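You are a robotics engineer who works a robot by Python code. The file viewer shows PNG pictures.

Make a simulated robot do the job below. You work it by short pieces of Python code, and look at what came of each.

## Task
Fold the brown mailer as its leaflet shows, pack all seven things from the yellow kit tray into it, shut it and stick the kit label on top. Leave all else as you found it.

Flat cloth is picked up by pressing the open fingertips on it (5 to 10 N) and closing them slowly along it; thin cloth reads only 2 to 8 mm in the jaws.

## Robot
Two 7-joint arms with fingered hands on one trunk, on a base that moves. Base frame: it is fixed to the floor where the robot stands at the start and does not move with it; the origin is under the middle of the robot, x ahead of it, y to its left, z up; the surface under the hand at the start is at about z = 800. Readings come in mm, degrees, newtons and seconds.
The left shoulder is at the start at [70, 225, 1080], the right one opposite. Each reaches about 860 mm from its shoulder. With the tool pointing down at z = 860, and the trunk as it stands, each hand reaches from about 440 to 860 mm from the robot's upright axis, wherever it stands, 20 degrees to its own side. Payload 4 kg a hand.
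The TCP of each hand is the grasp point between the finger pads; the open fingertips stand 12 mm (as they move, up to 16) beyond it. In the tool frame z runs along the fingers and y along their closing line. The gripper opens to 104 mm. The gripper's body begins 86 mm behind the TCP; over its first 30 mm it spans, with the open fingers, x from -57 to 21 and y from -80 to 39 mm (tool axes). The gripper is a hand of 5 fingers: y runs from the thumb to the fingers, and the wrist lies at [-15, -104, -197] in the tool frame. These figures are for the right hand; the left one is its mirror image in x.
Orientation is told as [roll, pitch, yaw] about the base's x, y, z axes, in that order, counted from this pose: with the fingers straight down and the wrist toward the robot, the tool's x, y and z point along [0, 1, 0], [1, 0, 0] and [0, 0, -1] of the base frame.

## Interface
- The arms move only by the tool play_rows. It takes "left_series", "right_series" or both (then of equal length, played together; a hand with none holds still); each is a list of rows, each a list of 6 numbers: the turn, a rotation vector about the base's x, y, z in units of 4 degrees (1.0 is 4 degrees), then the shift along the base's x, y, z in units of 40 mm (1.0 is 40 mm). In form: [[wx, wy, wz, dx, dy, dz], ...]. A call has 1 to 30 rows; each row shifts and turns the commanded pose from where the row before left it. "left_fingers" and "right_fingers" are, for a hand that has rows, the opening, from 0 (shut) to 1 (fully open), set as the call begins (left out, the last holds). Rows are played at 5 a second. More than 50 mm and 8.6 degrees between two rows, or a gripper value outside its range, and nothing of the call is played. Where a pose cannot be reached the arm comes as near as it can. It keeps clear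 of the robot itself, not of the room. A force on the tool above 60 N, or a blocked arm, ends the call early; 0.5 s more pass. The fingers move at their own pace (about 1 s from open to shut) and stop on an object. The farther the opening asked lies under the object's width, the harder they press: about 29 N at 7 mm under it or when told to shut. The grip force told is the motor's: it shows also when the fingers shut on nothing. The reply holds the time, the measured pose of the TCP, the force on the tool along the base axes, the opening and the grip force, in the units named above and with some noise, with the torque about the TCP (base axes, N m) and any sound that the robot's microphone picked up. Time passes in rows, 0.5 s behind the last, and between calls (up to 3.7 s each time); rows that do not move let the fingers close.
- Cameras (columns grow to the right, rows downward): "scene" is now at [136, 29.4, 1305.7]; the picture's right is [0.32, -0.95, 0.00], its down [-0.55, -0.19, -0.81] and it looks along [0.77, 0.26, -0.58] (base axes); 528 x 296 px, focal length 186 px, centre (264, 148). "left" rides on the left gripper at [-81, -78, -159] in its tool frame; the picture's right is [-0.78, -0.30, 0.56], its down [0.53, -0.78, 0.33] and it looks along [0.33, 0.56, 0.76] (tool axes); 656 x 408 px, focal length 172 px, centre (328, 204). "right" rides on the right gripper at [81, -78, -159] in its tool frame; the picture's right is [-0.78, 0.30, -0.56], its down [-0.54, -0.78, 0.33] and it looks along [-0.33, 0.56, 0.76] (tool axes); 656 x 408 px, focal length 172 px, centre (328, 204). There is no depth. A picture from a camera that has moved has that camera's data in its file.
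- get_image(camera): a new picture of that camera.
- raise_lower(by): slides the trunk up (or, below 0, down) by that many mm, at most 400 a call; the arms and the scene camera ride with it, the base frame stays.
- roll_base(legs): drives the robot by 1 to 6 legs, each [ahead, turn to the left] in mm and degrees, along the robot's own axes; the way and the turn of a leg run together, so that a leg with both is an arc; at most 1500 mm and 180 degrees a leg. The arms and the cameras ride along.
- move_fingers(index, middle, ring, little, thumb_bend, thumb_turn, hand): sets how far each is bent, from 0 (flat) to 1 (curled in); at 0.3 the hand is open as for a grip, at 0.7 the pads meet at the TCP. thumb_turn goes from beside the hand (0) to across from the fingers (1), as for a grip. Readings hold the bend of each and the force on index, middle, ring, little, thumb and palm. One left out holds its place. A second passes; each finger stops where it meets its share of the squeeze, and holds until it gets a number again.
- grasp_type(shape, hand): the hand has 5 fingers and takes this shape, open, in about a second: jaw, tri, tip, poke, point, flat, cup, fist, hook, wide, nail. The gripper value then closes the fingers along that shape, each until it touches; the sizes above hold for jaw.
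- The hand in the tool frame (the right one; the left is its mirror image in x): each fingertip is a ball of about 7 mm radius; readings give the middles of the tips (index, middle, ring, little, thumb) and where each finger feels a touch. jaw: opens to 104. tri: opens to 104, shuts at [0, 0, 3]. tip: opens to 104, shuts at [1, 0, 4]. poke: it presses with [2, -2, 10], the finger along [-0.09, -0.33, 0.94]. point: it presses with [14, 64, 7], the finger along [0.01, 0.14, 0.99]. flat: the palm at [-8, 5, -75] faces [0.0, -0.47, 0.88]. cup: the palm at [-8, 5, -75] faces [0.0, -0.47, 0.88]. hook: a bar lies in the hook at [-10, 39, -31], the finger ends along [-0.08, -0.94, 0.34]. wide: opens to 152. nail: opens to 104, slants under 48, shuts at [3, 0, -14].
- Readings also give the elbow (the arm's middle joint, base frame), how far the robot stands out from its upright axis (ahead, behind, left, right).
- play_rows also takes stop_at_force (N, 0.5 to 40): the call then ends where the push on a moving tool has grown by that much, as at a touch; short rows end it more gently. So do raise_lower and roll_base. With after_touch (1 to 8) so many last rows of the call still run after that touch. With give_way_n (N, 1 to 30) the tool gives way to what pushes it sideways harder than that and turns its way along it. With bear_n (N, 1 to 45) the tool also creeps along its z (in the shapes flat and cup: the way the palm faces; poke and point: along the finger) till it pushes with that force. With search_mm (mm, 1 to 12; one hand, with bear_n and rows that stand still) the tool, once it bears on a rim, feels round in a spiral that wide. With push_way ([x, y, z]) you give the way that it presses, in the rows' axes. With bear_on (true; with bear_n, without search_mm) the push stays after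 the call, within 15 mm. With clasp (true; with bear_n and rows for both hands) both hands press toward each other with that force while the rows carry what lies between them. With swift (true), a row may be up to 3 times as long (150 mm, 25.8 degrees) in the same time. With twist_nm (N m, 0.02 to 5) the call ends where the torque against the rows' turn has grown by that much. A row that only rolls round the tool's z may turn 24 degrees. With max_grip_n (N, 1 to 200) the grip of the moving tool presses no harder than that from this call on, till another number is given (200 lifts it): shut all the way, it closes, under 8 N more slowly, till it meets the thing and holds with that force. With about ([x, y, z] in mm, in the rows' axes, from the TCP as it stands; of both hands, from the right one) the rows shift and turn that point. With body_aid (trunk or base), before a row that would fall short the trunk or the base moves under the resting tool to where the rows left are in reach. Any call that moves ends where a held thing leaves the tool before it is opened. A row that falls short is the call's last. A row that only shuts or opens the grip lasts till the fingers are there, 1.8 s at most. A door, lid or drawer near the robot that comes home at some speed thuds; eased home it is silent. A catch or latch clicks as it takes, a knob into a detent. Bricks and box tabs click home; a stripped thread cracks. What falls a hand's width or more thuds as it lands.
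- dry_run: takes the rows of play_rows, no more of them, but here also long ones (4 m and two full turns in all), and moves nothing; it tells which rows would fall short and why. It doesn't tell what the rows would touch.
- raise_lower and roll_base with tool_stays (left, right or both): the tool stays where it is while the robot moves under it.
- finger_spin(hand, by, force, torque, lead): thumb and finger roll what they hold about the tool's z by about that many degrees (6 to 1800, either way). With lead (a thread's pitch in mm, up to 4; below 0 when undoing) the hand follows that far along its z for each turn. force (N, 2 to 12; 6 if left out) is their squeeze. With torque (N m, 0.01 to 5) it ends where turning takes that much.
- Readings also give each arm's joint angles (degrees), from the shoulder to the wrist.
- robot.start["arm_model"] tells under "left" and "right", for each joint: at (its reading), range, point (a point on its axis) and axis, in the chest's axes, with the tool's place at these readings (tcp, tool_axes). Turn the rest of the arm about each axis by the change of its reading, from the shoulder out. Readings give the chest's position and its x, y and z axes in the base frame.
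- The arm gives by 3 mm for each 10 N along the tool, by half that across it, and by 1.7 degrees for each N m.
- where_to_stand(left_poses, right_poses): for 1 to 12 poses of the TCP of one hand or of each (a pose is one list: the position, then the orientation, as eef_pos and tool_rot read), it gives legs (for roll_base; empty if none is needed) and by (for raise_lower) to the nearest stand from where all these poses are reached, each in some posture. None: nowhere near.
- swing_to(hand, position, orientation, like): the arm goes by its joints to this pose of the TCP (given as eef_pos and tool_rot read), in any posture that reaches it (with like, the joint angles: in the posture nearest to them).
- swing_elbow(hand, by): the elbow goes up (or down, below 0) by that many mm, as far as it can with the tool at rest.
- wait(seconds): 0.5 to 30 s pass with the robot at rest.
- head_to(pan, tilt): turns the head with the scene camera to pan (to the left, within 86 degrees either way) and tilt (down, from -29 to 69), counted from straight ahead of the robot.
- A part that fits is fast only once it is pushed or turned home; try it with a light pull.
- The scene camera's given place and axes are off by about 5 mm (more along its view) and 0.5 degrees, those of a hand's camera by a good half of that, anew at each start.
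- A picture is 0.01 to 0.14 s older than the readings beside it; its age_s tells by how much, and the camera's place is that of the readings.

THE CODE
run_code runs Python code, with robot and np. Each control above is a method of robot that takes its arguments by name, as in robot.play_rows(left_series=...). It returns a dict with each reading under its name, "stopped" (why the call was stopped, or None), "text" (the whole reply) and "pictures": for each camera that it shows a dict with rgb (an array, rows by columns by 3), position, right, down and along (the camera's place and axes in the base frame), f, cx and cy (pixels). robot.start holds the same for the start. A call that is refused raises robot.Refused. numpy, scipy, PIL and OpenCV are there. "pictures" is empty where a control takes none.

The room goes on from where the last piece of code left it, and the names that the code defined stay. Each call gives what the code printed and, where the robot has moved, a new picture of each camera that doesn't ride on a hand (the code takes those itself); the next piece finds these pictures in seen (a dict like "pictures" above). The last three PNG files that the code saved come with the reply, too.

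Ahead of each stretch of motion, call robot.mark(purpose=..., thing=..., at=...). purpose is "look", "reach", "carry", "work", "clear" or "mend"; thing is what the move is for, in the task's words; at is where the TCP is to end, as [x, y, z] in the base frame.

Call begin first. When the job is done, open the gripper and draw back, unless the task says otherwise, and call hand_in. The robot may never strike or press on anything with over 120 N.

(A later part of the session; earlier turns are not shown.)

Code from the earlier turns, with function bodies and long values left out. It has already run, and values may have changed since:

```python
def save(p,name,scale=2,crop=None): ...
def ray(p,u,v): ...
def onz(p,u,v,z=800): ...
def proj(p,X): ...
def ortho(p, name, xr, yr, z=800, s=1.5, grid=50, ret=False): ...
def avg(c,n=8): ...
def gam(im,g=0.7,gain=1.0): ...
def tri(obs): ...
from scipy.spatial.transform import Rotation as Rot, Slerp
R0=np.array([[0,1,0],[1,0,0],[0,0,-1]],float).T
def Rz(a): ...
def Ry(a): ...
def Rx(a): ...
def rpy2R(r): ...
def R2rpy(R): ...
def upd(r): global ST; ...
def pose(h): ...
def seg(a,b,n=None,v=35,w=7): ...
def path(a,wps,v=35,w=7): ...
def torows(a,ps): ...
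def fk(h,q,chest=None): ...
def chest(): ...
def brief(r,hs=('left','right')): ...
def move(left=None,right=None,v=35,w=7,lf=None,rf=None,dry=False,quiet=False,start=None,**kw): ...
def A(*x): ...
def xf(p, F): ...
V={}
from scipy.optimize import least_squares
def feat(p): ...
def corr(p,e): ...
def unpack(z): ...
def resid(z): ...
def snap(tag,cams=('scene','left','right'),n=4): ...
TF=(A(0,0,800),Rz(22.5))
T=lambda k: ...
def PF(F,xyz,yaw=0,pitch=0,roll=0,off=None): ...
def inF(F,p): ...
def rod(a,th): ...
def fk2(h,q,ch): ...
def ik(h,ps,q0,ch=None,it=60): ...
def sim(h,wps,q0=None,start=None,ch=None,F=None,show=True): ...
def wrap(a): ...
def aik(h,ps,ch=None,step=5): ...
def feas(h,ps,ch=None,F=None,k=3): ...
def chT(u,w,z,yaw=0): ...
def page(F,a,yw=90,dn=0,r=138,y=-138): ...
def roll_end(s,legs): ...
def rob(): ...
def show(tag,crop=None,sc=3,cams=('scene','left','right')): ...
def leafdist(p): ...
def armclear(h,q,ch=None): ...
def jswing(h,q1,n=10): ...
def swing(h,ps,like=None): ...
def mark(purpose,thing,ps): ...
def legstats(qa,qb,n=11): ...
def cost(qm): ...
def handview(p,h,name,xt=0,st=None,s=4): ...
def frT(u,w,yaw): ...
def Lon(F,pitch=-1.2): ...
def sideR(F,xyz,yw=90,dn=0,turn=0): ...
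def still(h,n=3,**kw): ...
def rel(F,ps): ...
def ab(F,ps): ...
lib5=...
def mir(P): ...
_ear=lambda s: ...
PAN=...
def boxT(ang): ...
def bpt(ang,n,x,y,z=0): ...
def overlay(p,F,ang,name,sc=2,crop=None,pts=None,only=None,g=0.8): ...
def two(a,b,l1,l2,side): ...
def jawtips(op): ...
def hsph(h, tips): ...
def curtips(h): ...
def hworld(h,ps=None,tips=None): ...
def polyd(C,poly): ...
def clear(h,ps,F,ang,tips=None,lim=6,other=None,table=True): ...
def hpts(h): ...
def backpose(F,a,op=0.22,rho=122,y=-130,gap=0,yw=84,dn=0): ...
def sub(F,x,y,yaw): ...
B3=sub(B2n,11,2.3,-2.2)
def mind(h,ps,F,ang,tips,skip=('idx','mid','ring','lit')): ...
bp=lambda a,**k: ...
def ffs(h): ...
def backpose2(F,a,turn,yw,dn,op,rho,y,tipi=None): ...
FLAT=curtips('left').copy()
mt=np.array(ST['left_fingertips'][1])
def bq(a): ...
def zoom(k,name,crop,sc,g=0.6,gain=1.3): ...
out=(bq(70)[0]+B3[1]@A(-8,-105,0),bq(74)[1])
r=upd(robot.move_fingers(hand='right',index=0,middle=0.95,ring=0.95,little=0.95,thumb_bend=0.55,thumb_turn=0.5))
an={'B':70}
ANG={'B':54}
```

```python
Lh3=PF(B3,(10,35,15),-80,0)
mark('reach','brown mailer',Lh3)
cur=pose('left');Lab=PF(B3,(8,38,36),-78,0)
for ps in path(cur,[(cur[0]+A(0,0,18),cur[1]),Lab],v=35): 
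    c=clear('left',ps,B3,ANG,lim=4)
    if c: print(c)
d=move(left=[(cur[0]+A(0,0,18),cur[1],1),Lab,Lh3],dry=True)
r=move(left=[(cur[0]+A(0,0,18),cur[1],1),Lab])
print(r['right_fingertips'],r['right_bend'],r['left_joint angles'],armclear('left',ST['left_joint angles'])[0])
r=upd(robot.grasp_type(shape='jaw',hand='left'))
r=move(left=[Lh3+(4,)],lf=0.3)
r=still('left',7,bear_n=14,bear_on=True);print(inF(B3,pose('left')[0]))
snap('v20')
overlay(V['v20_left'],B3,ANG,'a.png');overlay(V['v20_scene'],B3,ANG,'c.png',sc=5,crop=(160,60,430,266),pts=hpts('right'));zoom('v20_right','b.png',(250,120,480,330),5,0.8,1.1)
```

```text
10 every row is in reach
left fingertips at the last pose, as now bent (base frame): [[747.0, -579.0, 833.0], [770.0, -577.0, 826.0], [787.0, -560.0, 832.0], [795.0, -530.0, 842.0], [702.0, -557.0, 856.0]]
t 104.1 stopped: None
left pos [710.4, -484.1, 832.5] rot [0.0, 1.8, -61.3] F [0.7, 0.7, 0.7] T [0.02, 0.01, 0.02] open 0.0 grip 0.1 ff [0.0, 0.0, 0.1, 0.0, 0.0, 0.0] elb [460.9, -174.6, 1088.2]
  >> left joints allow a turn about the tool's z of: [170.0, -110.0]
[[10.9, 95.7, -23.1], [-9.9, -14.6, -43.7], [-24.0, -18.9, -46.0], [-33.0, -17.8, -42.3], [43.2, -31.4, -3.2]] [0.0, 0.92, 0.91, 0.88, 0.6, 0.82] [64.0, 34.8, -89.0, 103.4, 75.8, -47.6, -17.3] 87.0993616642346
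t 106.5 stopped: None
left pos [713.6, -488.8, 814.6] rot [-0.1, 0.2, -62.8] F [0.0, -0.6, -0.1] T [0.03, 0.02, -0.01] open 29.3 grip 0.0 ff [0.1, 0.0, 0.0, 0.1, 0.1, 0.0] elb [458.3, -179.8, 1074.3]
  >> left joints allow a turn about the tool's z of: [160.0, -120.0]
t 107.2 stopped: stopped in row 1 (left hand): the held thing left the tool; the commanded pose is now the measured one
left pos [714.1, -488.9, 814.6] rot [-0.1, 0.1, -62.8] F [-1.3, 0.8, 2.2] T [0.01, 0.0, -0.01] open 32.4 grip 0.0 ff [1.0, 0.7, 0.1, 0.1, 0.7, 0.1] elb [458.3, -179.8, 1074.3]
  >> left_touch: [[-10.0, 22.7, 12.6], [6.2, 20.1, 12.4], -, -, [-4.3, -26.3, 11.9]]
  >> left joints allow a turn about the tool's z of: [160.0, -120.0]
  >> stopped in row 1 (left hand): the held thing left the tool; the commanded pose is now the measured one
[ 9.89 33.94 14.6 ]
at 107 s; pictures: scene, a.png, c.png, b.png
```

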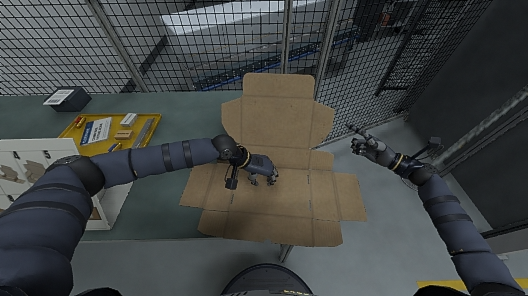

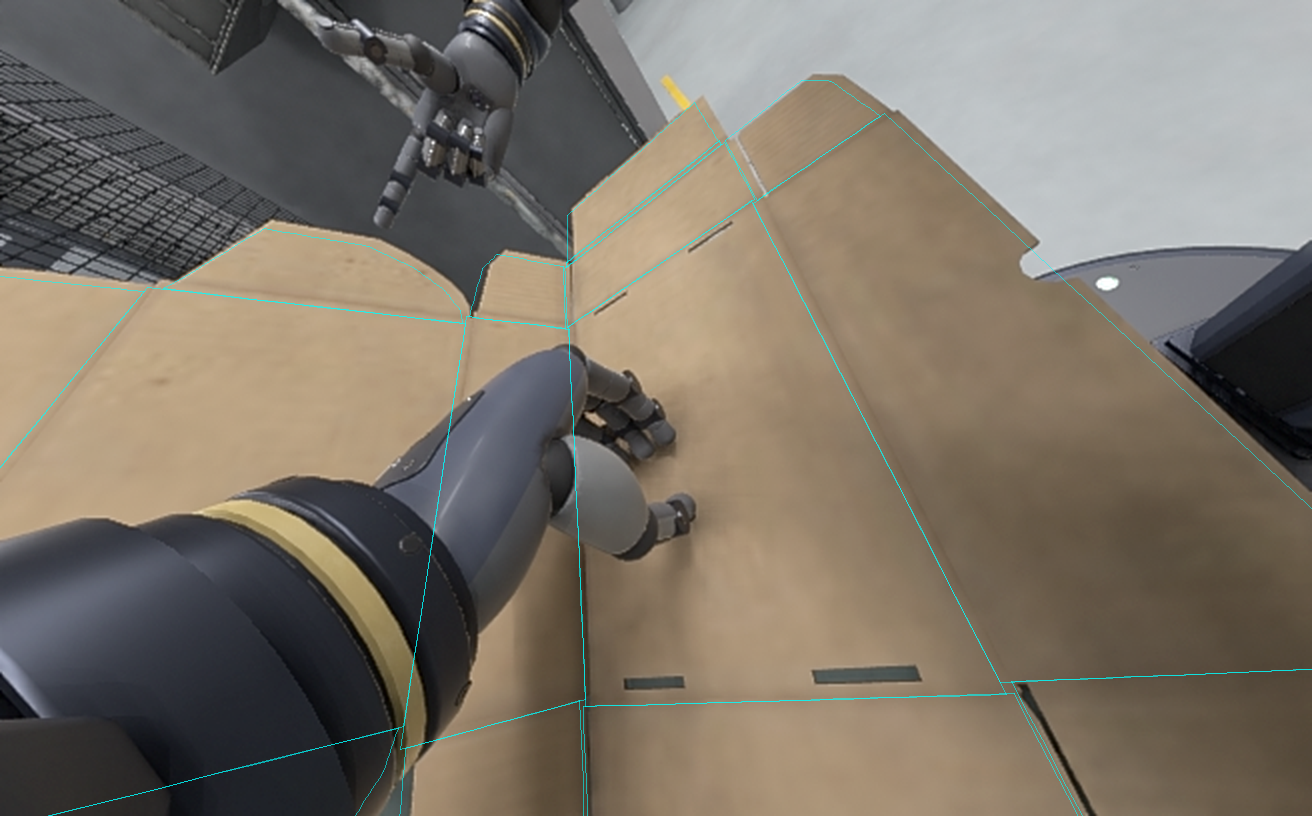

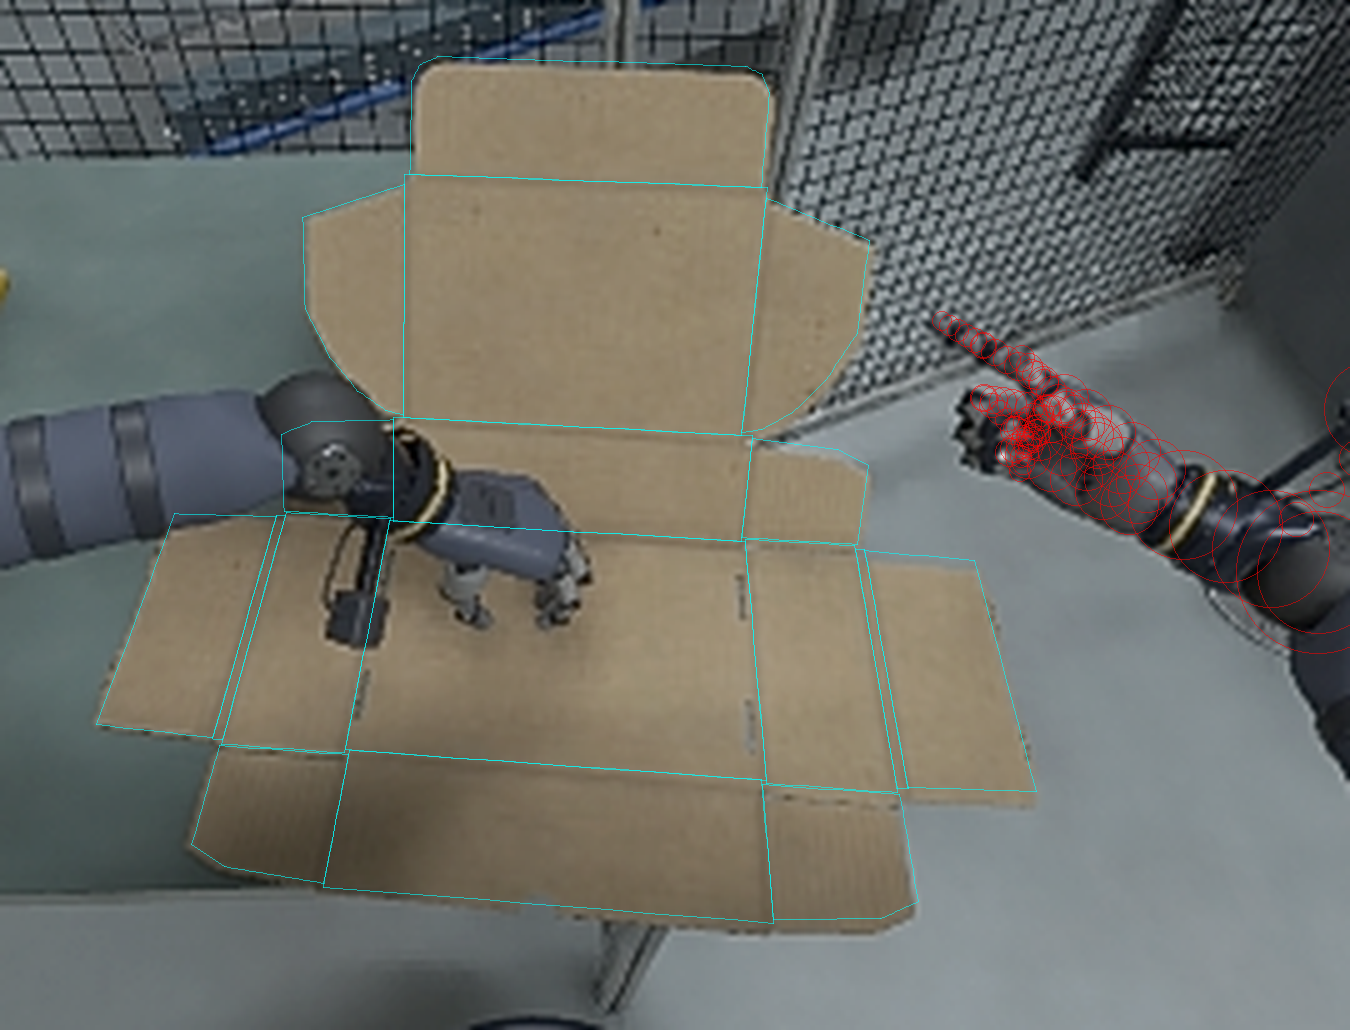

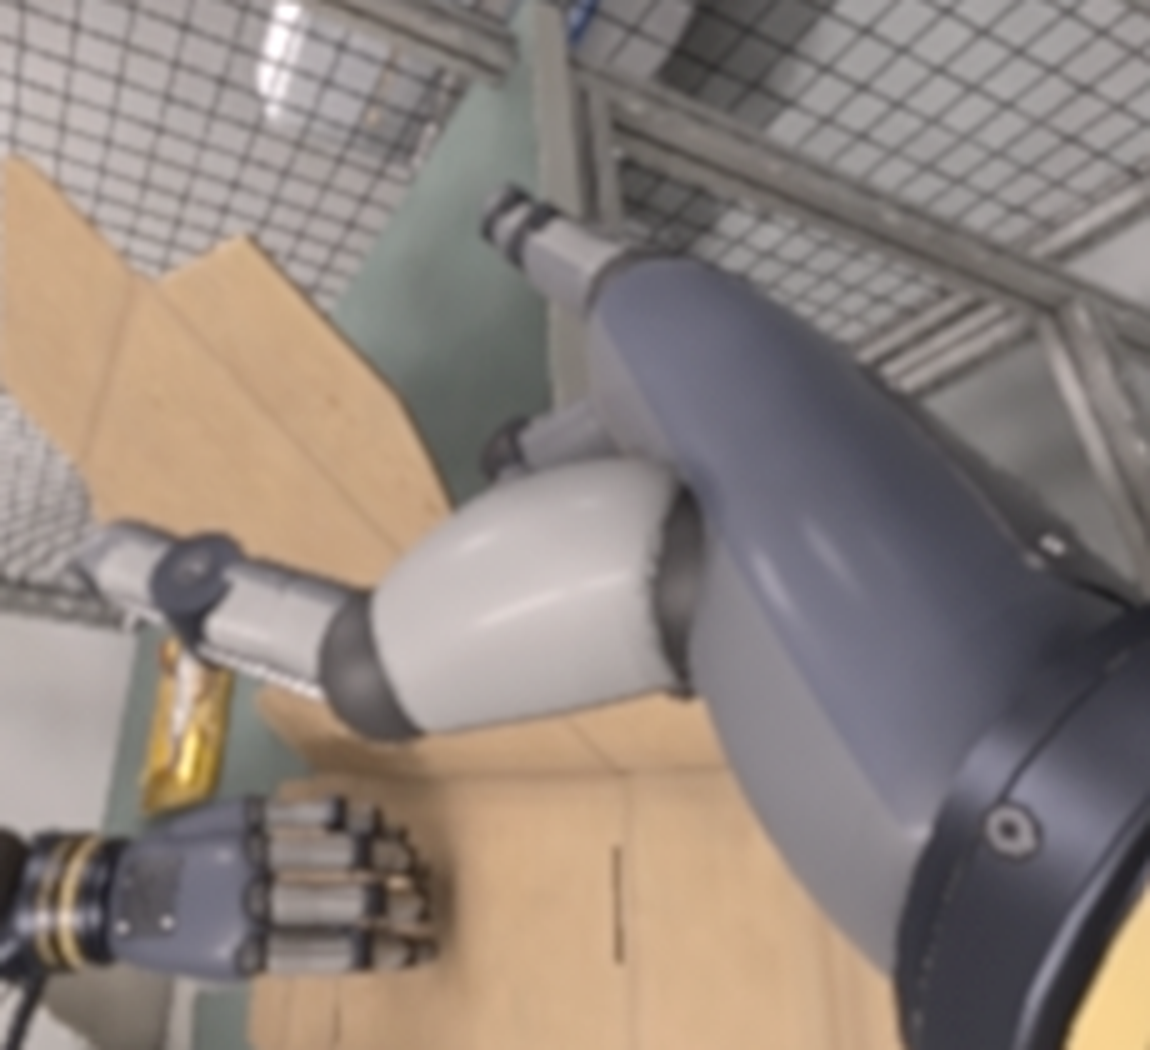

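```python
r=still('left',7,bear_n=14,bear_on=True);print(inF(B3,pose('left')[0]))
lib5=lib5.replace("k=two(M[i],tips[i],l1,l2,A(0,.9,-.4))","u_=tips[i]-M[i];k=two(M[i],tips[i],l1,l2,A(0,u_[2],-u_[1]))")
exec(lib5)
lib6=r'''
from scipy.ndimage import map_coordinates, gaussian_filter
def robsph(st):
    Cs=[];Rs=[];ch=(np.array(st['chest position']),np.array(st['chest axes']).T)
    for h in ('left','right'):
        tp=np.array(st[h+'_fingertips'])*(A(1,1,1) if h=='right' else A(-1,1,1))
        n,C,r=hworld(h,(np.array(st[h+'_eef_pos']),rpy2R(st[h+'_tool_rot'])),tp)
        _,_,Pj,_=fk2(h,st[h+'_joint angles'],ch)
        a=np.array([Pj[1]+(Pj[3]-Pj[1])*t for t in np.linspace(0,1,9)]+[Pj[3]+(Pj[5]-Pj[3])*t for t in np.linspace(0,1,10)])
        Cs.append((h,np.array(n+['arm']*len(a)),np.r_[C,a],np.r_[r,np.full(len(a),55.)]))
    return Cs
def _edges():
    out=[]
    for n,(par,hp,ax,poly) in PAN.items():
        if n[0]=='s': continue
        Pp=np.array(poly,float);cen=Pp.mean(0)
        for a,b in zip(Pp,np.roll(Pp,-1,0)):
            m=(a+b)/2;L=np.linalg.norm(b-a);t=(b-a)/L;nn=A(t[1],-t[0]);nn*=np.sign(nn@(m-cen))
            hinge=False
            for k,(p2,h2,a2,_) in PAN.items():
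                if (k==n or p2==n) and h2 is not None and abs(t@A(*a2))>.99 and abs((m-A(*h2))@A(-a2[1],a2[0]))<1: hinge=True
            if hinge: continue
            for s in (np.arange(max(1,int(L/7)))+.5)/max(1,int(L/7)):
                q=a+(b-a)*s
                if n=='F' and abs(q[1])<16: continue
                out.append((n,q,t,nn,0))
    for x in (-48.5,48.5):
        for y in (-131.5,131.5):
            for dx in (-12,-4,4,12): out.append(('base',A(x+dx,y),A(1,0),A(0,1),1))
    return out
ED=_edges()
def hitpan(Tm,o,D,skip=None):
    best=np.full(len(D),np.inf)
    for k,(R,t) in Tm.items():
        ol=R.T@(o-t);Dl=D@R
        s=-ol[2]/np.where(abs(Dl[:,2])<1e-9,1e-9,Dl[:,2]);X=ol+Dl*s[:,None];X[:,2]=0
        ok=(s>0)&(polyd(X,PAN[k][3])<1e-6)
        if skip is not None: ok&=skip!=k
        best=np.where(ok,np.minimum(best,s),best)
    return best
def fitbox(keys,F,ang,free,rng=(6,4,2.5,2),pose_free=True,tie=None,verbose=True,prior=8):
    ang=dict(ang);names=np.array([e[0] for e in ED]);Q=np.array([np.r_[e[1],0] for e in ED]);Tg=np.array([np.r_[e[2],0] for e in ED]);Nn=np.array([np.r_[e[3],0] for e in ED]);kind=np.array([e[4] for e in ED])
    def pts(an,X):
        Tm=boxT(an);out=np.empty_like(X)
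        for k,(R,t) in Tm.items(): m=names==k;out[m]=X[m]@R.T+t
        return out,Tm
    IM={}
    for k in keys:
        im=V[k]['rgb'].astype(float)+8;IM[k]=(gaussian_filter(np.log(im[...,0]/im[...,2]),.5),gaussian_filter(np.log(im.mean(2)),.5),robsph(V[k]['st']))
    for rg in rng:
        obs=[];X,Tm=pts(ang,Q);X1,_=pts(ang,Q+Tg*2);X2,_=pts(ang,Q+Nn*2)
        for k in keys:
            p=xf(V[k],F);uv,w=proj(p,X);tg=proj(p,X1)[0]-uv;tg/=np.linalg.norm(tg,axis=1)[:,None]+1e-9;nr=np.c_[tg[:,1],-tg[:,0]]
            nr*=np.sign(((proj(p,X2)[0]-uv)*nr).sum(1))[:,None]
            H,W=V[k]['rgb'].shape[:2];o=p['position'];D=X-o;dist=np.linalg.norm(D,axis=1);D/=dist[:,None]
            ok=(w>30)&(uv[:,0]>5)&(uv[:,0]<W-5)&(uv[:,1]>5)&(uv[:,1]<H-5)&(hitpan(Tm,o,D,names)>dist-4)
            for h,n,C,r in IM[k][2]:
                C=(C-F[0])@F[1]-o;keep=~((n=='cam')&(k.endswith(h)));C=C[keep];r=r[keep]
                s=D@C.T;d2=(C*C).sum(1)[None]-s*s;ok&=~((d2<(r[None]+3+s*rg/p['f']*.5)**2)&(s>0)&(s<dist[:,None]+60)).any(1)
            u2=uv+nr*3;D2=p['along']+np.outer((u2[:,0]-p['cx'])/p['f'],p['right'])+np.outer((u2[:,1]-p['cy'])/p['f'],p['down'])
            bg=hitpan(Tm,o,D2/np.linalg.norm(D2,axis=1)[:,None],names);sil=np.isinf(bg)
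            ok&=sil|(kind==1)|(bg>dist+8)
            ts=np.arange(-rg-1,rg+1.01,.25)
            for i in np.where(ok)[0]:
                c=uv[i]+np.outer(ts,nr[i])-.5
                pr=lambda I:np.mean([map_coordinates(I,[c[:,1]+e*tg[i,1],c[:,0]+e*tg[i,0]],order=1,mode='nearest') for e in (-1,0,1)],0)
                if kind[i]==1: g=-pr(IM[k][0])[4:-4];g=g-np.median(g);thr=.06
                elif sil[i]: a=pr(IM[k][0]);g=a[:-8]-a[8:];thr=.12
                else: a=pr(IM[k][1]);g=abs(a[:-8]-a[8:]);thr=.07
                j=g.argmax()
                if g[j]>thr and 0<j<len(g)-1: obs.append((k,i,uv[i]+nr[i]*ts[j+4],nr[i],1. if sil[i] or kind[i] else .5))
        G={k:[o for o in obs if o[0]==k] for k in keys}
        G={k:(np.array([o[1] for o in g]),np.array([o[2] for o in g]),np.array([o[3] for o in g]),np.array([o[4] for o in g])) for k,g in G.items() if g}
        def mk(z):
            an=dict(ang)
            for n,v in zip(free,z[3:]): an[n]=ang.get(n,0)+v
            for a,b in (tie or {}).items(): an[a]=an[b]
            return (sub(F,*z[:3]) if pose_free else F),an
        def res(z):
            F2,an=mk(z);X,_=pts(an,Q);out=[z[:3]/A(5,5,2),z[3:]/prior]
            for k,(ii,U,Nr,wt) in G.items(): out.append(((proj(xf(V[k],F2),X[ii])[0]-U)*Nr).sum(1)*wt/(.5 if k.endswith('scene') else .9))
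            return np.concatenate(out)
        s=least_squares(res,np.zeros(3+len(free)),loss='cauchy',f_scale=max(1,rg/2.5));F,ang=mk(s.x)
    if verbose:
        cnt={n:sum(names[o[1]]==n for o in obs) for n in free}
        print('pose',np.round(inF(TF,F[0])[:2],1),'yaw %.1f'%np.degrees(np.arctan2(*(TF[1].T@F[1])[[1,0],0])),{n:(round(ang[n],1),int(cnt[n])) for n in free},'n',len(obs),'med %.2f'%np.median(abs(s.fun)))
    return F,ang
def keys(tag): return [k for k in V if k.startswith(tag+'_')]
'''
exec(lib6)
snap('v21')
B4,ANG=fitbox(keys('v21'),B3,ANG,['B','lid','T','dL','dR','eBL','eBR','oR','iR','F'])
for t in ('v17','v18'):
    fitbox(keys(t),B3,{'v17':{'B':139,'lid':9,'eBL':-12,'eBR':-12},'v18':{'B':78}}[t],['B','lid','T','dL','dR','eBL','eBR'])
overlay(V['v21_left'],B4,ANG,'a.png',pts=hpts('right'))
```

```text
t 109.1 stopped: None
left pos [713.6, -489.0, 816.2] rot [-0.1, -0.2, -62.8] F [-0.8, 1.6, 13.1] T [-0.01, 0.12, -0.03] open 30.3 grip 0.0 ff [7.1, 0.0, 0.1, 0.1, 7.0, 0.0] elb [458.3, -179.8, 1074.3]
  >> left_mean force: [-0.45, 1.27, 12.85]
  >> left_touch: [[-9.2, 24.0, 12.2], -, -, -, [-3.1, -27.5, 12.2]]
  >> right_mean force: [-0.18, -0.19, 0.09]
  >> left joints allow a turn about the tool's z of: [160.0, -120.0]
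[ 9.38 33.99 16.2 ]
pose [ 455.1 -755.9] yaw -6.3 {'B': (np.float64(56.3), 0), 'lid': (np.float64(-3.5), 0), 'T': (np.float64(-0.4), 101), 'dL': (np.float64(-1.3), 23), 'dR': (np.float64(2.3), 76), 'eBL': (np.float64(-1.2), 19), 'eBR': (np.float64(0.8), 40), 'oR': (np.float64(-0.8), 0), 'iR': (np.float64(5.4), 89), 'F': (np.float64(-0.5), 66)} n 558 med 0.46
pose [ 456.2 -755.9] yaw -6.1 {'B': (np.float64(140.0), 0), 'lid': (np.float64(8.8), 0), 'T': (np.float64(-5.6), 80), 'dL': (np.float64(-2.0), 41), 'dR': (np.float64(-5.4), 41), 'eBL': (np.float64(-9.9), 30), 'eBR': (np.float64(-7.6), 27)} n 468 med 0.54
pose [ 456.1 -756.6] yaw -6.1 {'B': (np.float64(77.7), 0), 'lid': (np.float64(-0.8), 0), 'T': (np.float64(1.3), 99), 'dL': (np.float64(-0.1), 88), 'dR': (np.float64(1.2), 39), 'eBL': (np.float64(-2.5), 19), 'eBR': (np.float64(0.9), 19)} n 527 med 0.55
at 109 s; pictures: scene, a.png
```

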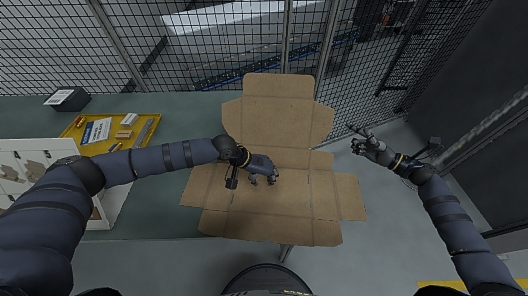

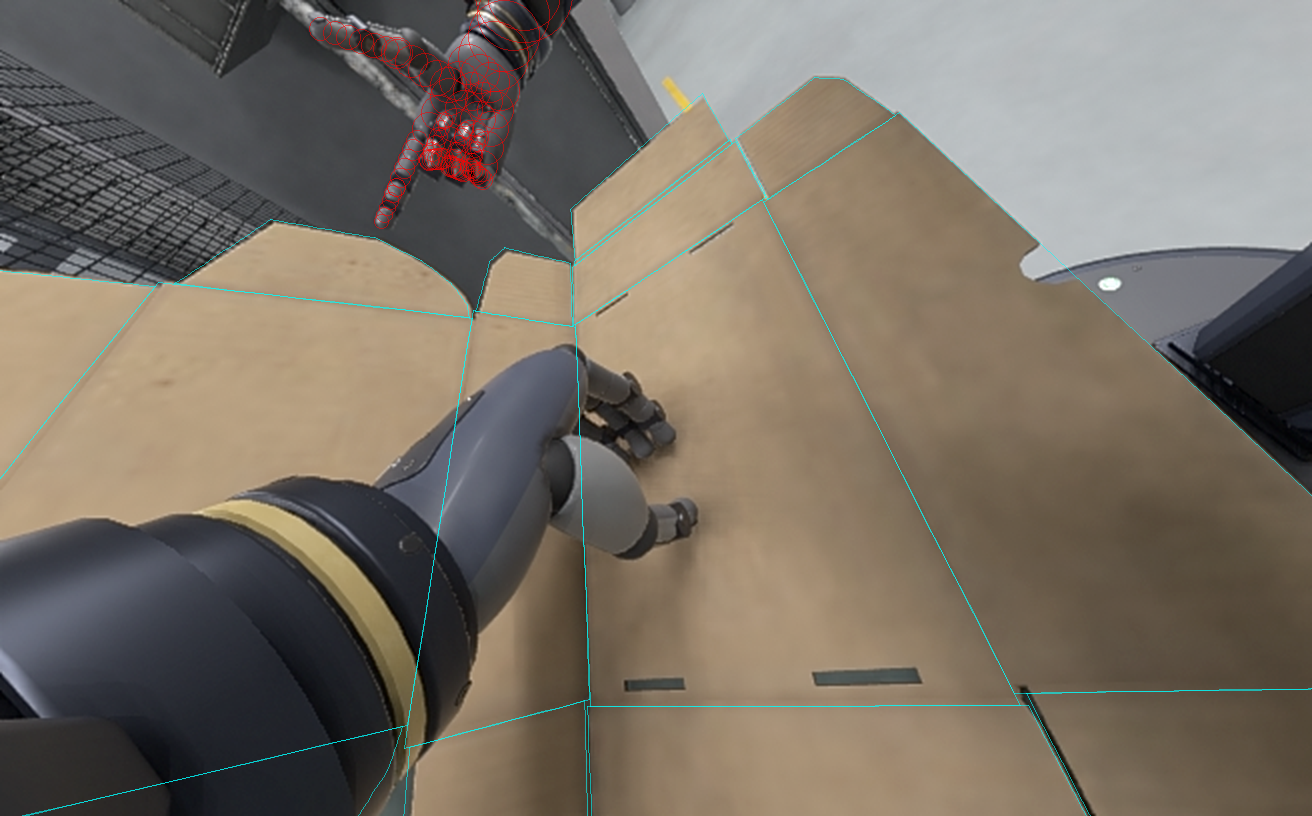

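```python
ANG={'B':55,'lid':-1}
IDX=curtips('right').copy();print(IDX)
def fing(F,tip,psi,eps,phi,h='right',tips=None):
    tips=IDX if tips is None else tips
    R=F[1]@Rz(psi)@Ry(eps)@Rx(phi)@Ry(-36.2)@R0
    t=tips[0]*(A(1,1,1) if h=='right' else A(-1,1,1))
    return (F[0]+F[1]@np.asarray(tip,float)-R@t,R)
def fw(a,gap=0):
    t=np.interp(a,[0,90,135],[0,1,2])
    return fing(B4,bpt({'F':a},'F',-161,-112,-8.5-gap),np.interp(t,[0,1,2],[45,45,50]),np.interp(t,[0,1,2],[0,12,32]),np.interp(t,[0,1,2],[35,30,10]))
oth=hworld('left')
for a in (0,30,60,90,115,135):
    print(a,clear('right',fw(a),B4,{**ANG,'F':a},IDX,lim=10,other=oth));feas('right',fw(a))
pre=fing(B4,(-200,-150,-14),48,2,35);pre0=fing(B4,(-190,-260,60),65,8,55);pre1=fing(B4,(-10,-255,130),90,5,70)
pR=pose('right');print('now',inF(B4,pR[0]+pR[1]@IDX[0]))
way=[pre1,pre0,pre,fw(0,6)]
for ps in path(pR,way,v=25): 
    c=clear('right',ps,B4,ANG,IDX,lim=10,other=oth)
    if c: print(np.round(inF(B4,ps[0]+ps[1]@IDX[0])),c)
sim('right',way+[fw(90),fw(135)])
d=move(right=way+[fw(a) for a in (45,90,135)],dry=True,v=45,w=8.4)
```

```text
[[ 11.9  95.9 -23.2]
 [ -9.4 -11.8 -49.1]
 [-24.  -13.7 -54.5]
 [-34.8 -14.5 -59.1]
 [ 59.5 -27.7 -12.2]]
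0 idx/F:-0 idx/eFR:3 idxP/F:4 idxP/eFR:6
  L=424 n=67 wrist [   98. -1042.    -5.]
     margin 19 [-47.  -4.  19. 104. 100. -68. -82.] elb [-134. -937.  172.]
     margin 58 [ -0.  62. -89. 104.  59.  47.   0.] elb [   91. -1237.   237.]
30 idx/F:1 idx/eFR:8
  L=369 n=64 wrist [  104. -1042.    51.]
     margin 15 [-51.  -6.  21. 117.  93. -67. -72.] elb [-149. -926.  188.]
     margin 62 [ -3.  69. -85. 117.  67.  40.  -9.] elb [   86. -1257.   274.]
60 idx/F:0
  L=325 n=61 wrist [  128. -1043.    99.]
     margin 16 [-50.  -7.  22. 126.  84. -69. -61.] elb [-144. -920.  184.]
     margin 62 [ -4.  75. -79. 126.  78.  32. -18.] elb [   88. -1270.   307.]
90 idx/F:0
  L=300 n=62 wrist [  165. -1044.   132.]
     margin 24 [-39.  71. -30. 132. -88. -11. 148.] elb [   29. -1263.   306.]
     margin 68 [  2.  79. -77. 132.  95.  25. -29.] elb [   98. -1276.   328.]
115 idx/F:0
  L=272 n=51 wrist [  217. -1042.   183.]
     margin 64 [ 22.  83. -83. 137. -24. -19.  92.] elb [  116. -1281.   353.]
     margin 27 [ -37.    7.   17.  137. -122.   73.  145.] elb [ -87. -999.  137.]
135 idx/F:1
  L=270 n=52 wrist [  261. -1033.   211.]
     margin 67 [ 21.  80. -70. 138.  24. -29.  44.] elb [  123. -1278.   343.]
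     margin 26 [ -26.    8.   14.  138. -134.   86.  146.] elb [  -31. -1005.   108.]
now [ 214.52 -261.18  131.18]
[-174. -125.  -14.] idx/F:7 idx/eFR:8
[-161. -112.  -13.] idx/F:6 idx/eFR:8 idxP/F:8 idxP/eFR:10
right err 0/0 q [   3.   49.   -3.   75.  126. -108.  -31.] elb [  121. -1206.   195.] wr [  418. -1275.   135.]
right err 0/0 q [-54.  31.  29. 103. 120. -85. -57.] elb [ -123. -1132.   234.] wr [  130. -1236.    88.]
right err 0/0 q [-52.   5.  19. 102. 108. -68. -86.] elb [-154. -986.  194.] wr [   66. -1085.    -2.]
right err 0/0 q [-48.   1.  15. 103. 105. -63. -84.] elb [-138. -962.  175.] wr [   98. -1042.   -11.]
right err 0/0 q [-50.  10.  14. 131.  79. -53. -45.] elb [ -140. -1017.   185.] wr [  165. -1044.   132.]
right err 0/0 q [-29.  24.   7. 137.  49. -73. -22.] elb [  -35. -1092.   138.] wr [  261. -1033.   211.]
27 every row is in reach
right fingertips at the last pose, as now bent (base frame): [[697.0, -645.0, 855.0], [665.0, -752.0, 871.0], [676.0, -761.0, 874.0], [686.0, -767.0, 877.0], [593.0, -728.0, 844.0]]
at 109 s; pictures: scene
```

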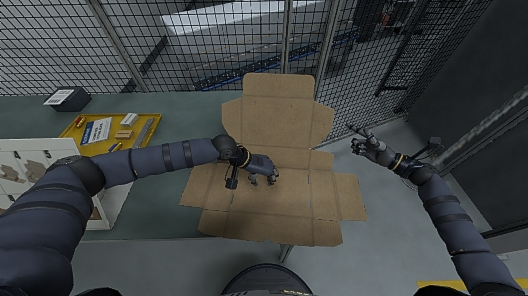

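```python
mark('reach','brown mailer',fw(0,6))
r=move(right=way,v=45,w=8);print(r['right_fingertips'],r['right_joint angles'],inF(B4,pose('right')[0]+pose('right')[1]@curtips('right')[0]))
mark('work','brown mailer',fw(95))
r=move(right=[fw(a)+(1,) for a in (0,6,14,24,35,46,57,68,79,88,94,96,96,96)])
snap('v22');B4,an=fitbox(keys('v22'),B4,{**ANG,'F':96},['B','lid','F','eFL','eFR'])
overlay(V['v22_left'],B4,an,'a.png');overlay(V['v22_right'],B4,an,'b.png')
```

```text
t 113.6 stopped: None
right pos [527.2, -716.3, 715.7] rot [41.1, -28.7, 38.5] F [-0.2, -0.2, 0.2] T [-0.01, 0.01, 0.01] open 116.7 grip 0.1 ff [0.0, 0.1, 0.0, 0.0, 0.1, 0.0] elb [265.8, -999.9, 985.6]
  >> left_touch: [[-9.8, 24.8, 12.5], -, -, -, [-5.1, -24.6, 11.8]]
  >> right joints allow a turn about the tool's z of: [40.0, -300.0]
[[12.1, 95.6, -25.6], [-9.4, -11.8, -49.1], [-24.0, -13.7, -54.5], [-34.8, -14.5, -59.1], [64.4, -25.2, -15.7]] [-49.9, 12.4, 4.9, 103.1, 116.3, -51.1, -88.9] [-160.54 -113.72  -14.49]
t 116.9 stopped: None
right pos [591.8, -715.8, 819.6] rot [27.5, -18.4, 45.7] F [-4.4, 0.2, 0.3] T [0.01, -0.22, 0.25] open 114.8 grip 1.3 ff [3.8, 0.0, 0.2, 0.0, 0.1, 0.0] elb [332.2, -1093.7, 1025.5]
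  >> left_mean force: [3.15, 0.6, 14.21]
  >> left_touch: [[-10.1, 23.9, 12.1], -, -, -, [-5.8, -26.7, 11.9]]
  >> right_mean force: [-3.8, -1.64, -0.11]
  >> right_touch: [[7.9, 102.5, -21.5], -, -, -, -]
  >> right joints allow a turn about the tool's z of: [30.0, -230.0]
pose [ 463.4 -758.6] yaw 0.3 {'B': (np.float64(57.8), 0), 'lid': (np.float64(-6.8), 0), 'F': (np.float64(83.1), 33), 'eFL': (np.float64(-3.2), 43), 'eFR': (np.float64(-7.6), 11)} n 255 med 0.69
at 117 s; pictures: scene, a.png, b.png
```

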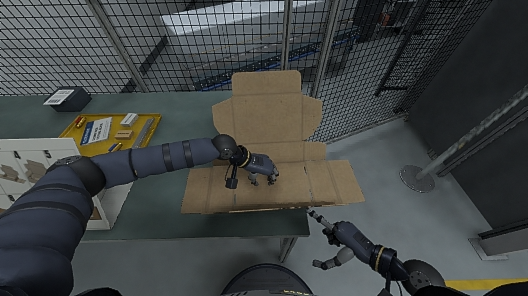

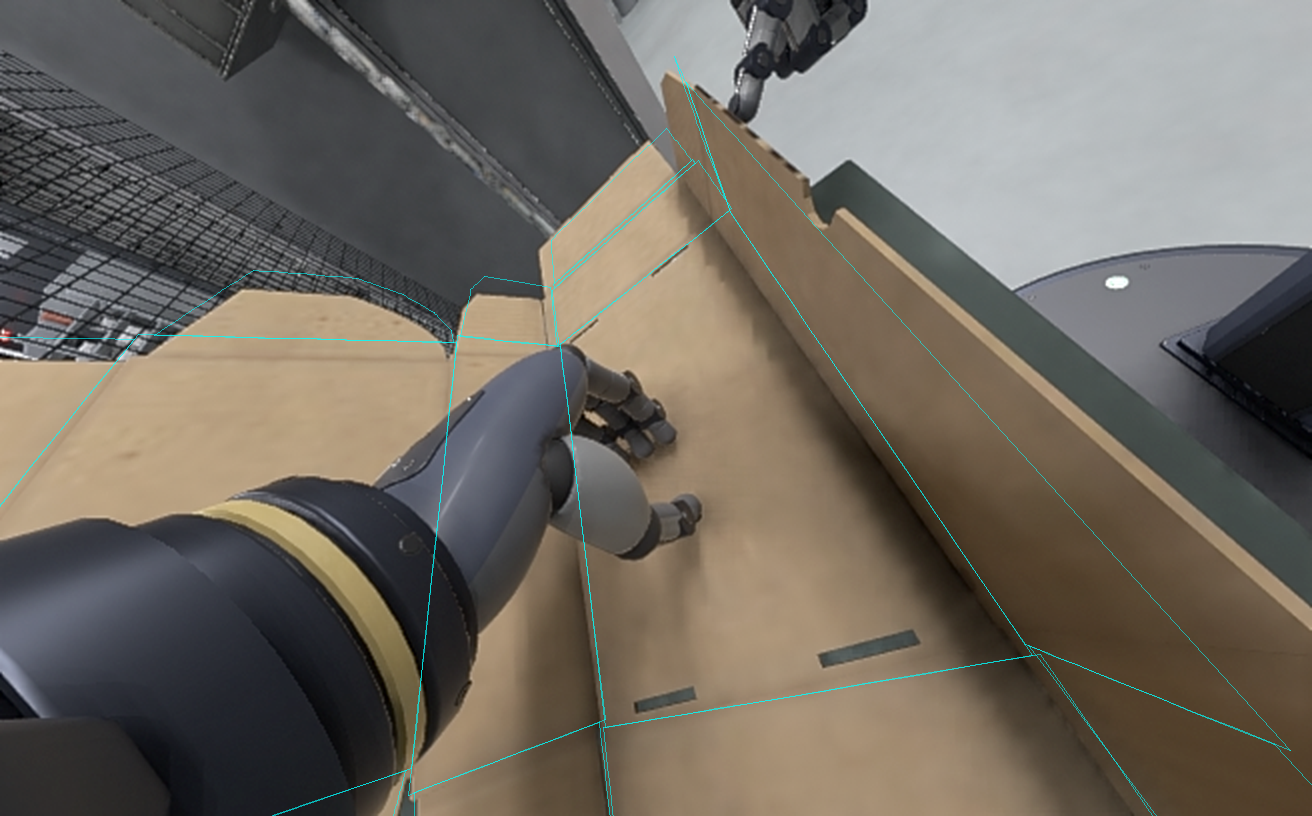

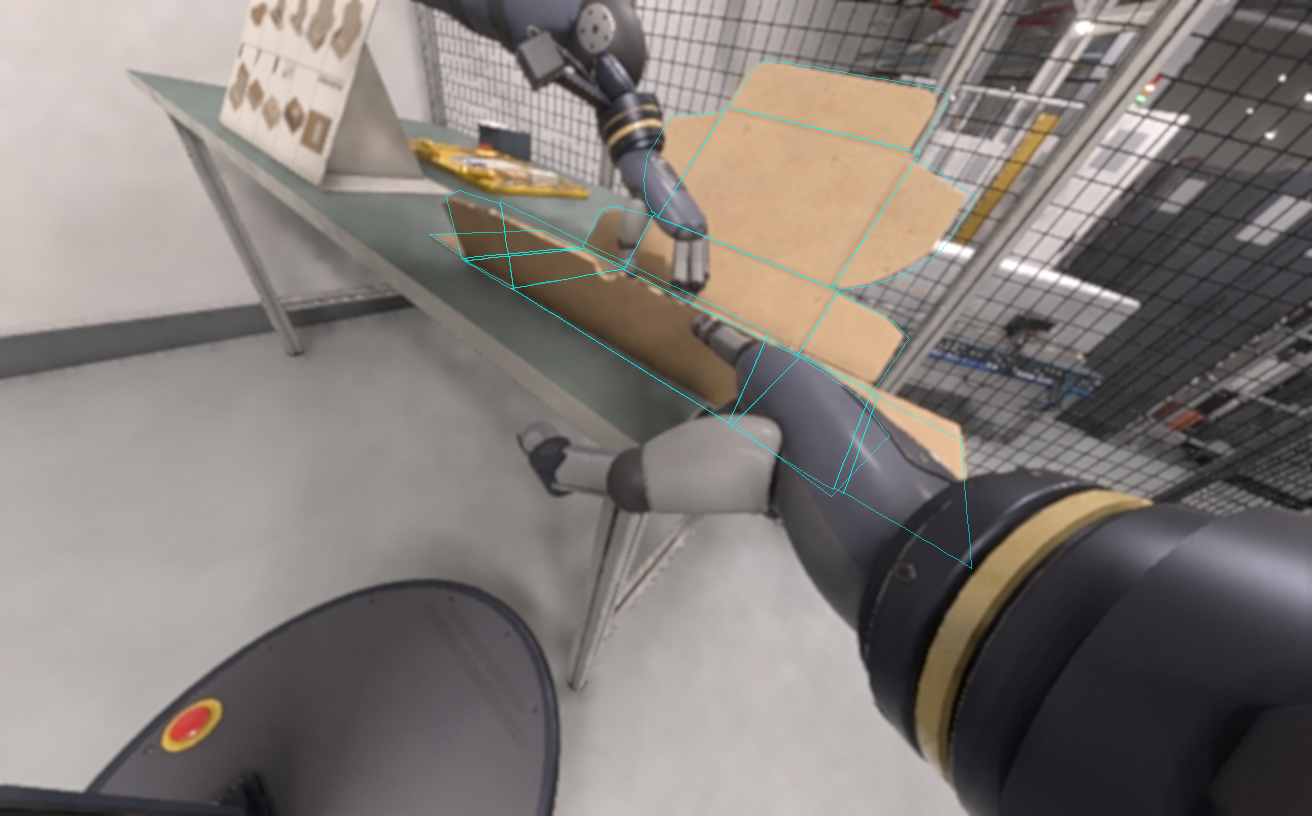

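```python
B5,an=fitbox(keys('v22'),frT(465,-757,3),{**ANG,'F':72},['B','F'],rng=(10,8,6,4,2.5,2))
overlay(V['v22_left'],B5,an,'a.png');overlay(V['v22_scene'],B5,an,'c.png',sc=5,crop=(160,60,430,266))
def tipF(F,h='right',i=0): p,R=pose(h);return inF(F,p+R@np.array(ST[h+'_fingertips'][i]))
print(tipF(B5),[tipF(B5,'left',i) for i in (0,4)])
```

```text
pose [ 470.7 -760.3] yaw 2.6 {'B': (np.float64(53.8), 0), 'F': (np.float64(71.0), 75)} n 633 med 0.94
[-127.55  -89.72   73.18] [array([ 0.57, 10.88, 11.08]), array([ 2.74, 57.29, 12.66])]
at 117 s; pictures: a.png, c.png
```

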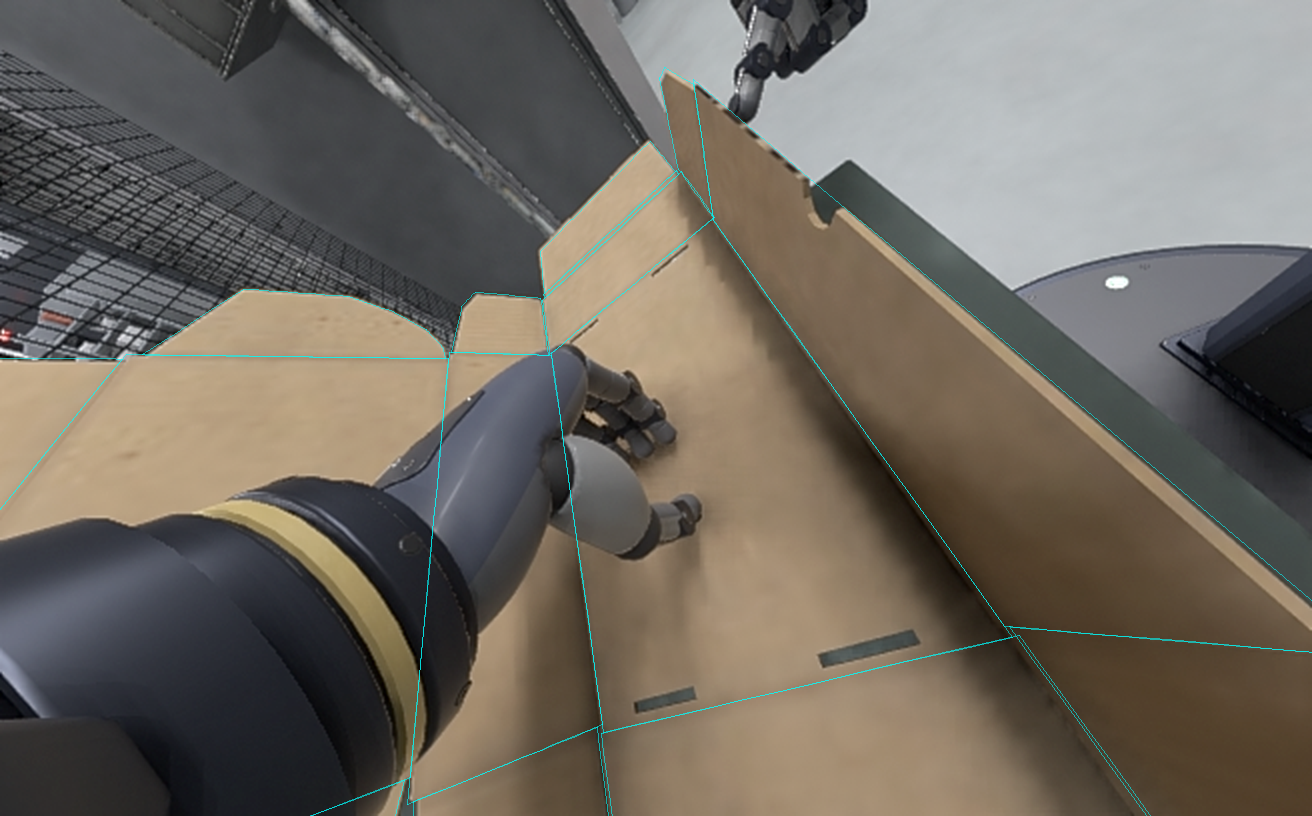

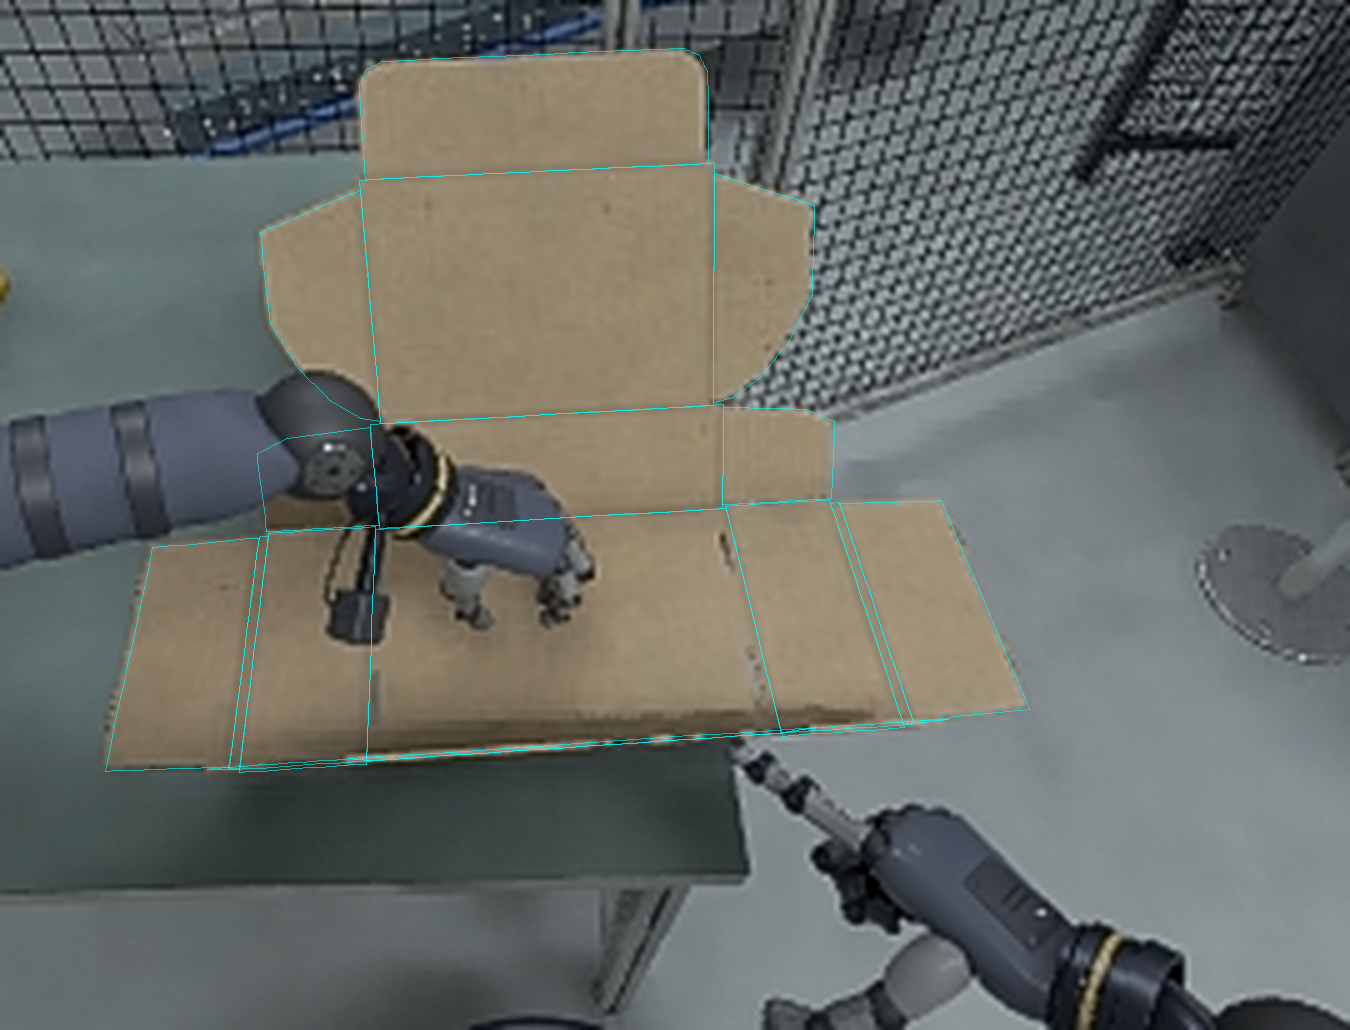

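```python
IDX=curtips('right').copy();IDX[0]=A(12,96,-24)
def fw(a,y=25,gap=0,rho=69):
    t=np.interp(a,[0,90,135],[0,1,2])
    return fing(B5,bpt({'F':a},'F',-91-rho,y,-9-gap),np.interp(t,[0,1,2],[45,50,55]),np.interp(t,[0,1,2],[10,20,32]),np.interp(t,[0,1,2],[35,30,15]))
oth=hworld('left')
way=[fw(62,-80,rho=74)+(1,),fw(54,-60)+(1,),fw(52,-25)+(1,),fw(54,8)+(1,),fw(62,24)+(1,)]+[fw(a)+(1,) for a in (72,82,92,102,111,118,124,127,127,127)]
for ps,a in zip(way,(62,54,52,54,62,72,82,92,102,111,118,124,127)): print(a,clear('right',ps[:2],B5,{**ANG,'F':a},IDX,lim=8,other=oth))
print(clear('left',pose('left'),B5,{**ANG,'F':137},lim=14,table=False))
d=move(right=way,dry=True)
```

```text
62 idx/F:1
54 idx/F:1
52 idx/F:1
54 idx/F:1
62 idx/F:1
72 idx/F:1
82 idx/F:1
92 idx/F:1
102 idx/F:1
111 idx/F:1
118 idx/F:1
124 idx/F:1
127 idx/F:1
idx/base:2 mid/base:2 th/base:3 ring/base:7
15 every row is in reach
right fingertips at the last pose, as now bent (base frame): [[667.0, -526.0, 858.0], [653.0, -636.0, 870.0], [666.0, -643.0, 871.0], [677.0, -648.0, 873.0], [574.0, -618.0, 857.0]]
at 117 s; pictures: scene
```

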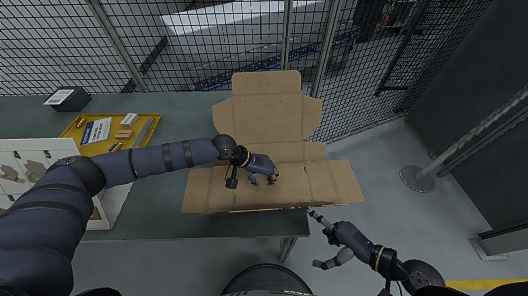

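```python
mark('work','brown mailer',fw(127))
r=still('left',3,bear_n=20,bear_on=True)
way=[fw(62,-80,rho=72)+(1,),fw(54,-60,rho=65)+(1,),fw(50,-25,rho=61)+(1,),fw(52,8,rho=61)+(1,),fw(60,24,rho=66)+(1,)]+[fw(a,26,rho=68)+(1,) for a in (71,82,92,102,111,118,124,127,127,127,127)]
r=move(right=way)
snap('v23');B5,an=fitbox(keys('v23'),B5,{**ANG,'F':122},['B','F','eFL','eFR'],rng=(10,8,6,4,2.5,2));print(tipF(B5))
overlay(V['v23_left'],B5,an,'a.png');overlay(V['v23_right'],B5,an,'b.png')
```

```text
t 118.0 stopped: None
left pos [715.7, -491.1, 814.8] rot [0.0, 0.0, -62.6] F [-0.1, 2.5, 22.2] T [0.32, 0.33, 0.05] open 33.2 grip 0.1 ff [3.4, 0.1, 0.1, 0.0, 17.8, 0.1] elb [460.3, -181.0, 1073.2]
  >> left_mean force: [1.76, 1.58, 18.5]
  >> left_touch: [[-10.2, 23.0, 11.7], -, -, -, [-6.1, -28.0, 11.8]]
  >> right_mean force: [-2.92, -1.65, -0.25]
  >> right_touch: [[9.0, 100.7, -20.0], -, -, -, -]
  >> left joints allow a turn about the tool's z of: [160.0, -120.0]
Traceback (most recent call last):
  File "code56", line 5, in <module>
    r=move(right=way)
Refused: row 1 steps farther than a row can; nothing moved
at 118 s; pictures: scene
```

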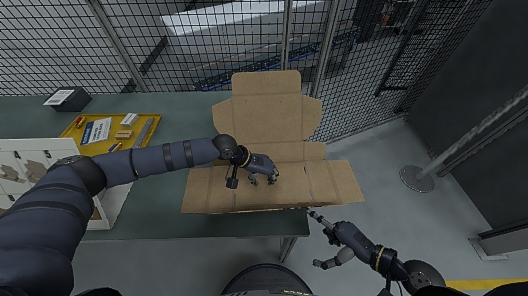

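```python
def seg(a,b,n=None,v=35,w=7):
    dp=np.asarray(b[0],float)-a[0]; rv=Rot.from_matrix(b[1]@a[1].T).as_rotvec(degrees=True)
    if n is None: n=max(1,int(np.ceil(max(np.linalg.norm(dp)/v,np.linalg.norm(rv)/w))))
    n=max(n,int(np.ceil(max(np.linalg.norm(dp)/49,np.linalg.norm(rv)/8.5))))
    return [(a[0]+dp*(i+1)/n,Rot.from_rotvec(rv*(i+1)/n,degrees=True).as_matrix()@a[1]) for i in range(n)]
way=[fw(62,-80,rho=72)+(1,),fw(54,-60,rho=65)+(1,),fw(50,-25,rho=61)+(1,),fw(52,12,rho=61)+(1,),fw(60,36,rho=66)+(1,)]+[fw(a,40,rho=68)+(1,) for a in (71,82,92,102,111,118,124,127,127,127,127)]
r=move(right=way)
snap('v23');B5,an=fitbox(keys('v23'),B5,{**ANG,'F':122},['B','F','eFL','eFR'],rng=(10,8,6,4,2.5,2));print(tipF(B5))
overlay(V['v23_left'],B5,an,'a.png');overlay(V['v23_right'],B5,an,'b.png')
```

```text
t 121.9 stopped: None
right pos [627.0, -597.1, 824.8] rot [14.9, -4.7, 69.1] F [-2.7, -0.2, 1.9] T [0.14, -0.21, 0.3] open 119.5 grip 1.2 ff [3.2, 0.0, 0.0, 0.0, 0.0, 0.0] elb [477.6, -971.1, 900.4]
  >> left_mean force: [-1.99, 2.12, 21.39]
  >> left_touch: [[-9.6, 23.7, 12.2], -, -, -, [-3.9, -26.9, 12.0]]
  >> right_mean force: [-3.31, -1.43, 0.85]
  >> right_touch: [[8.3, 107.5, -28.6], -, -, -, -]
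  >> right joints allow a turn about the tool's z of: [70.0, -220.0]
pose [ 471.2 -758.8] yaw 2.6 {'B': (np.float64(53.5), 0), 'F': (np.float64(126.0), 51), 'eFL': (np.float64(-1.9), 39), 'eFR': (np.float64(-6.5), 5)} n 428 med 0.76
[-55.62  42.5   62.07]
at 122 s; pictures: scene, a.png, b.png
```

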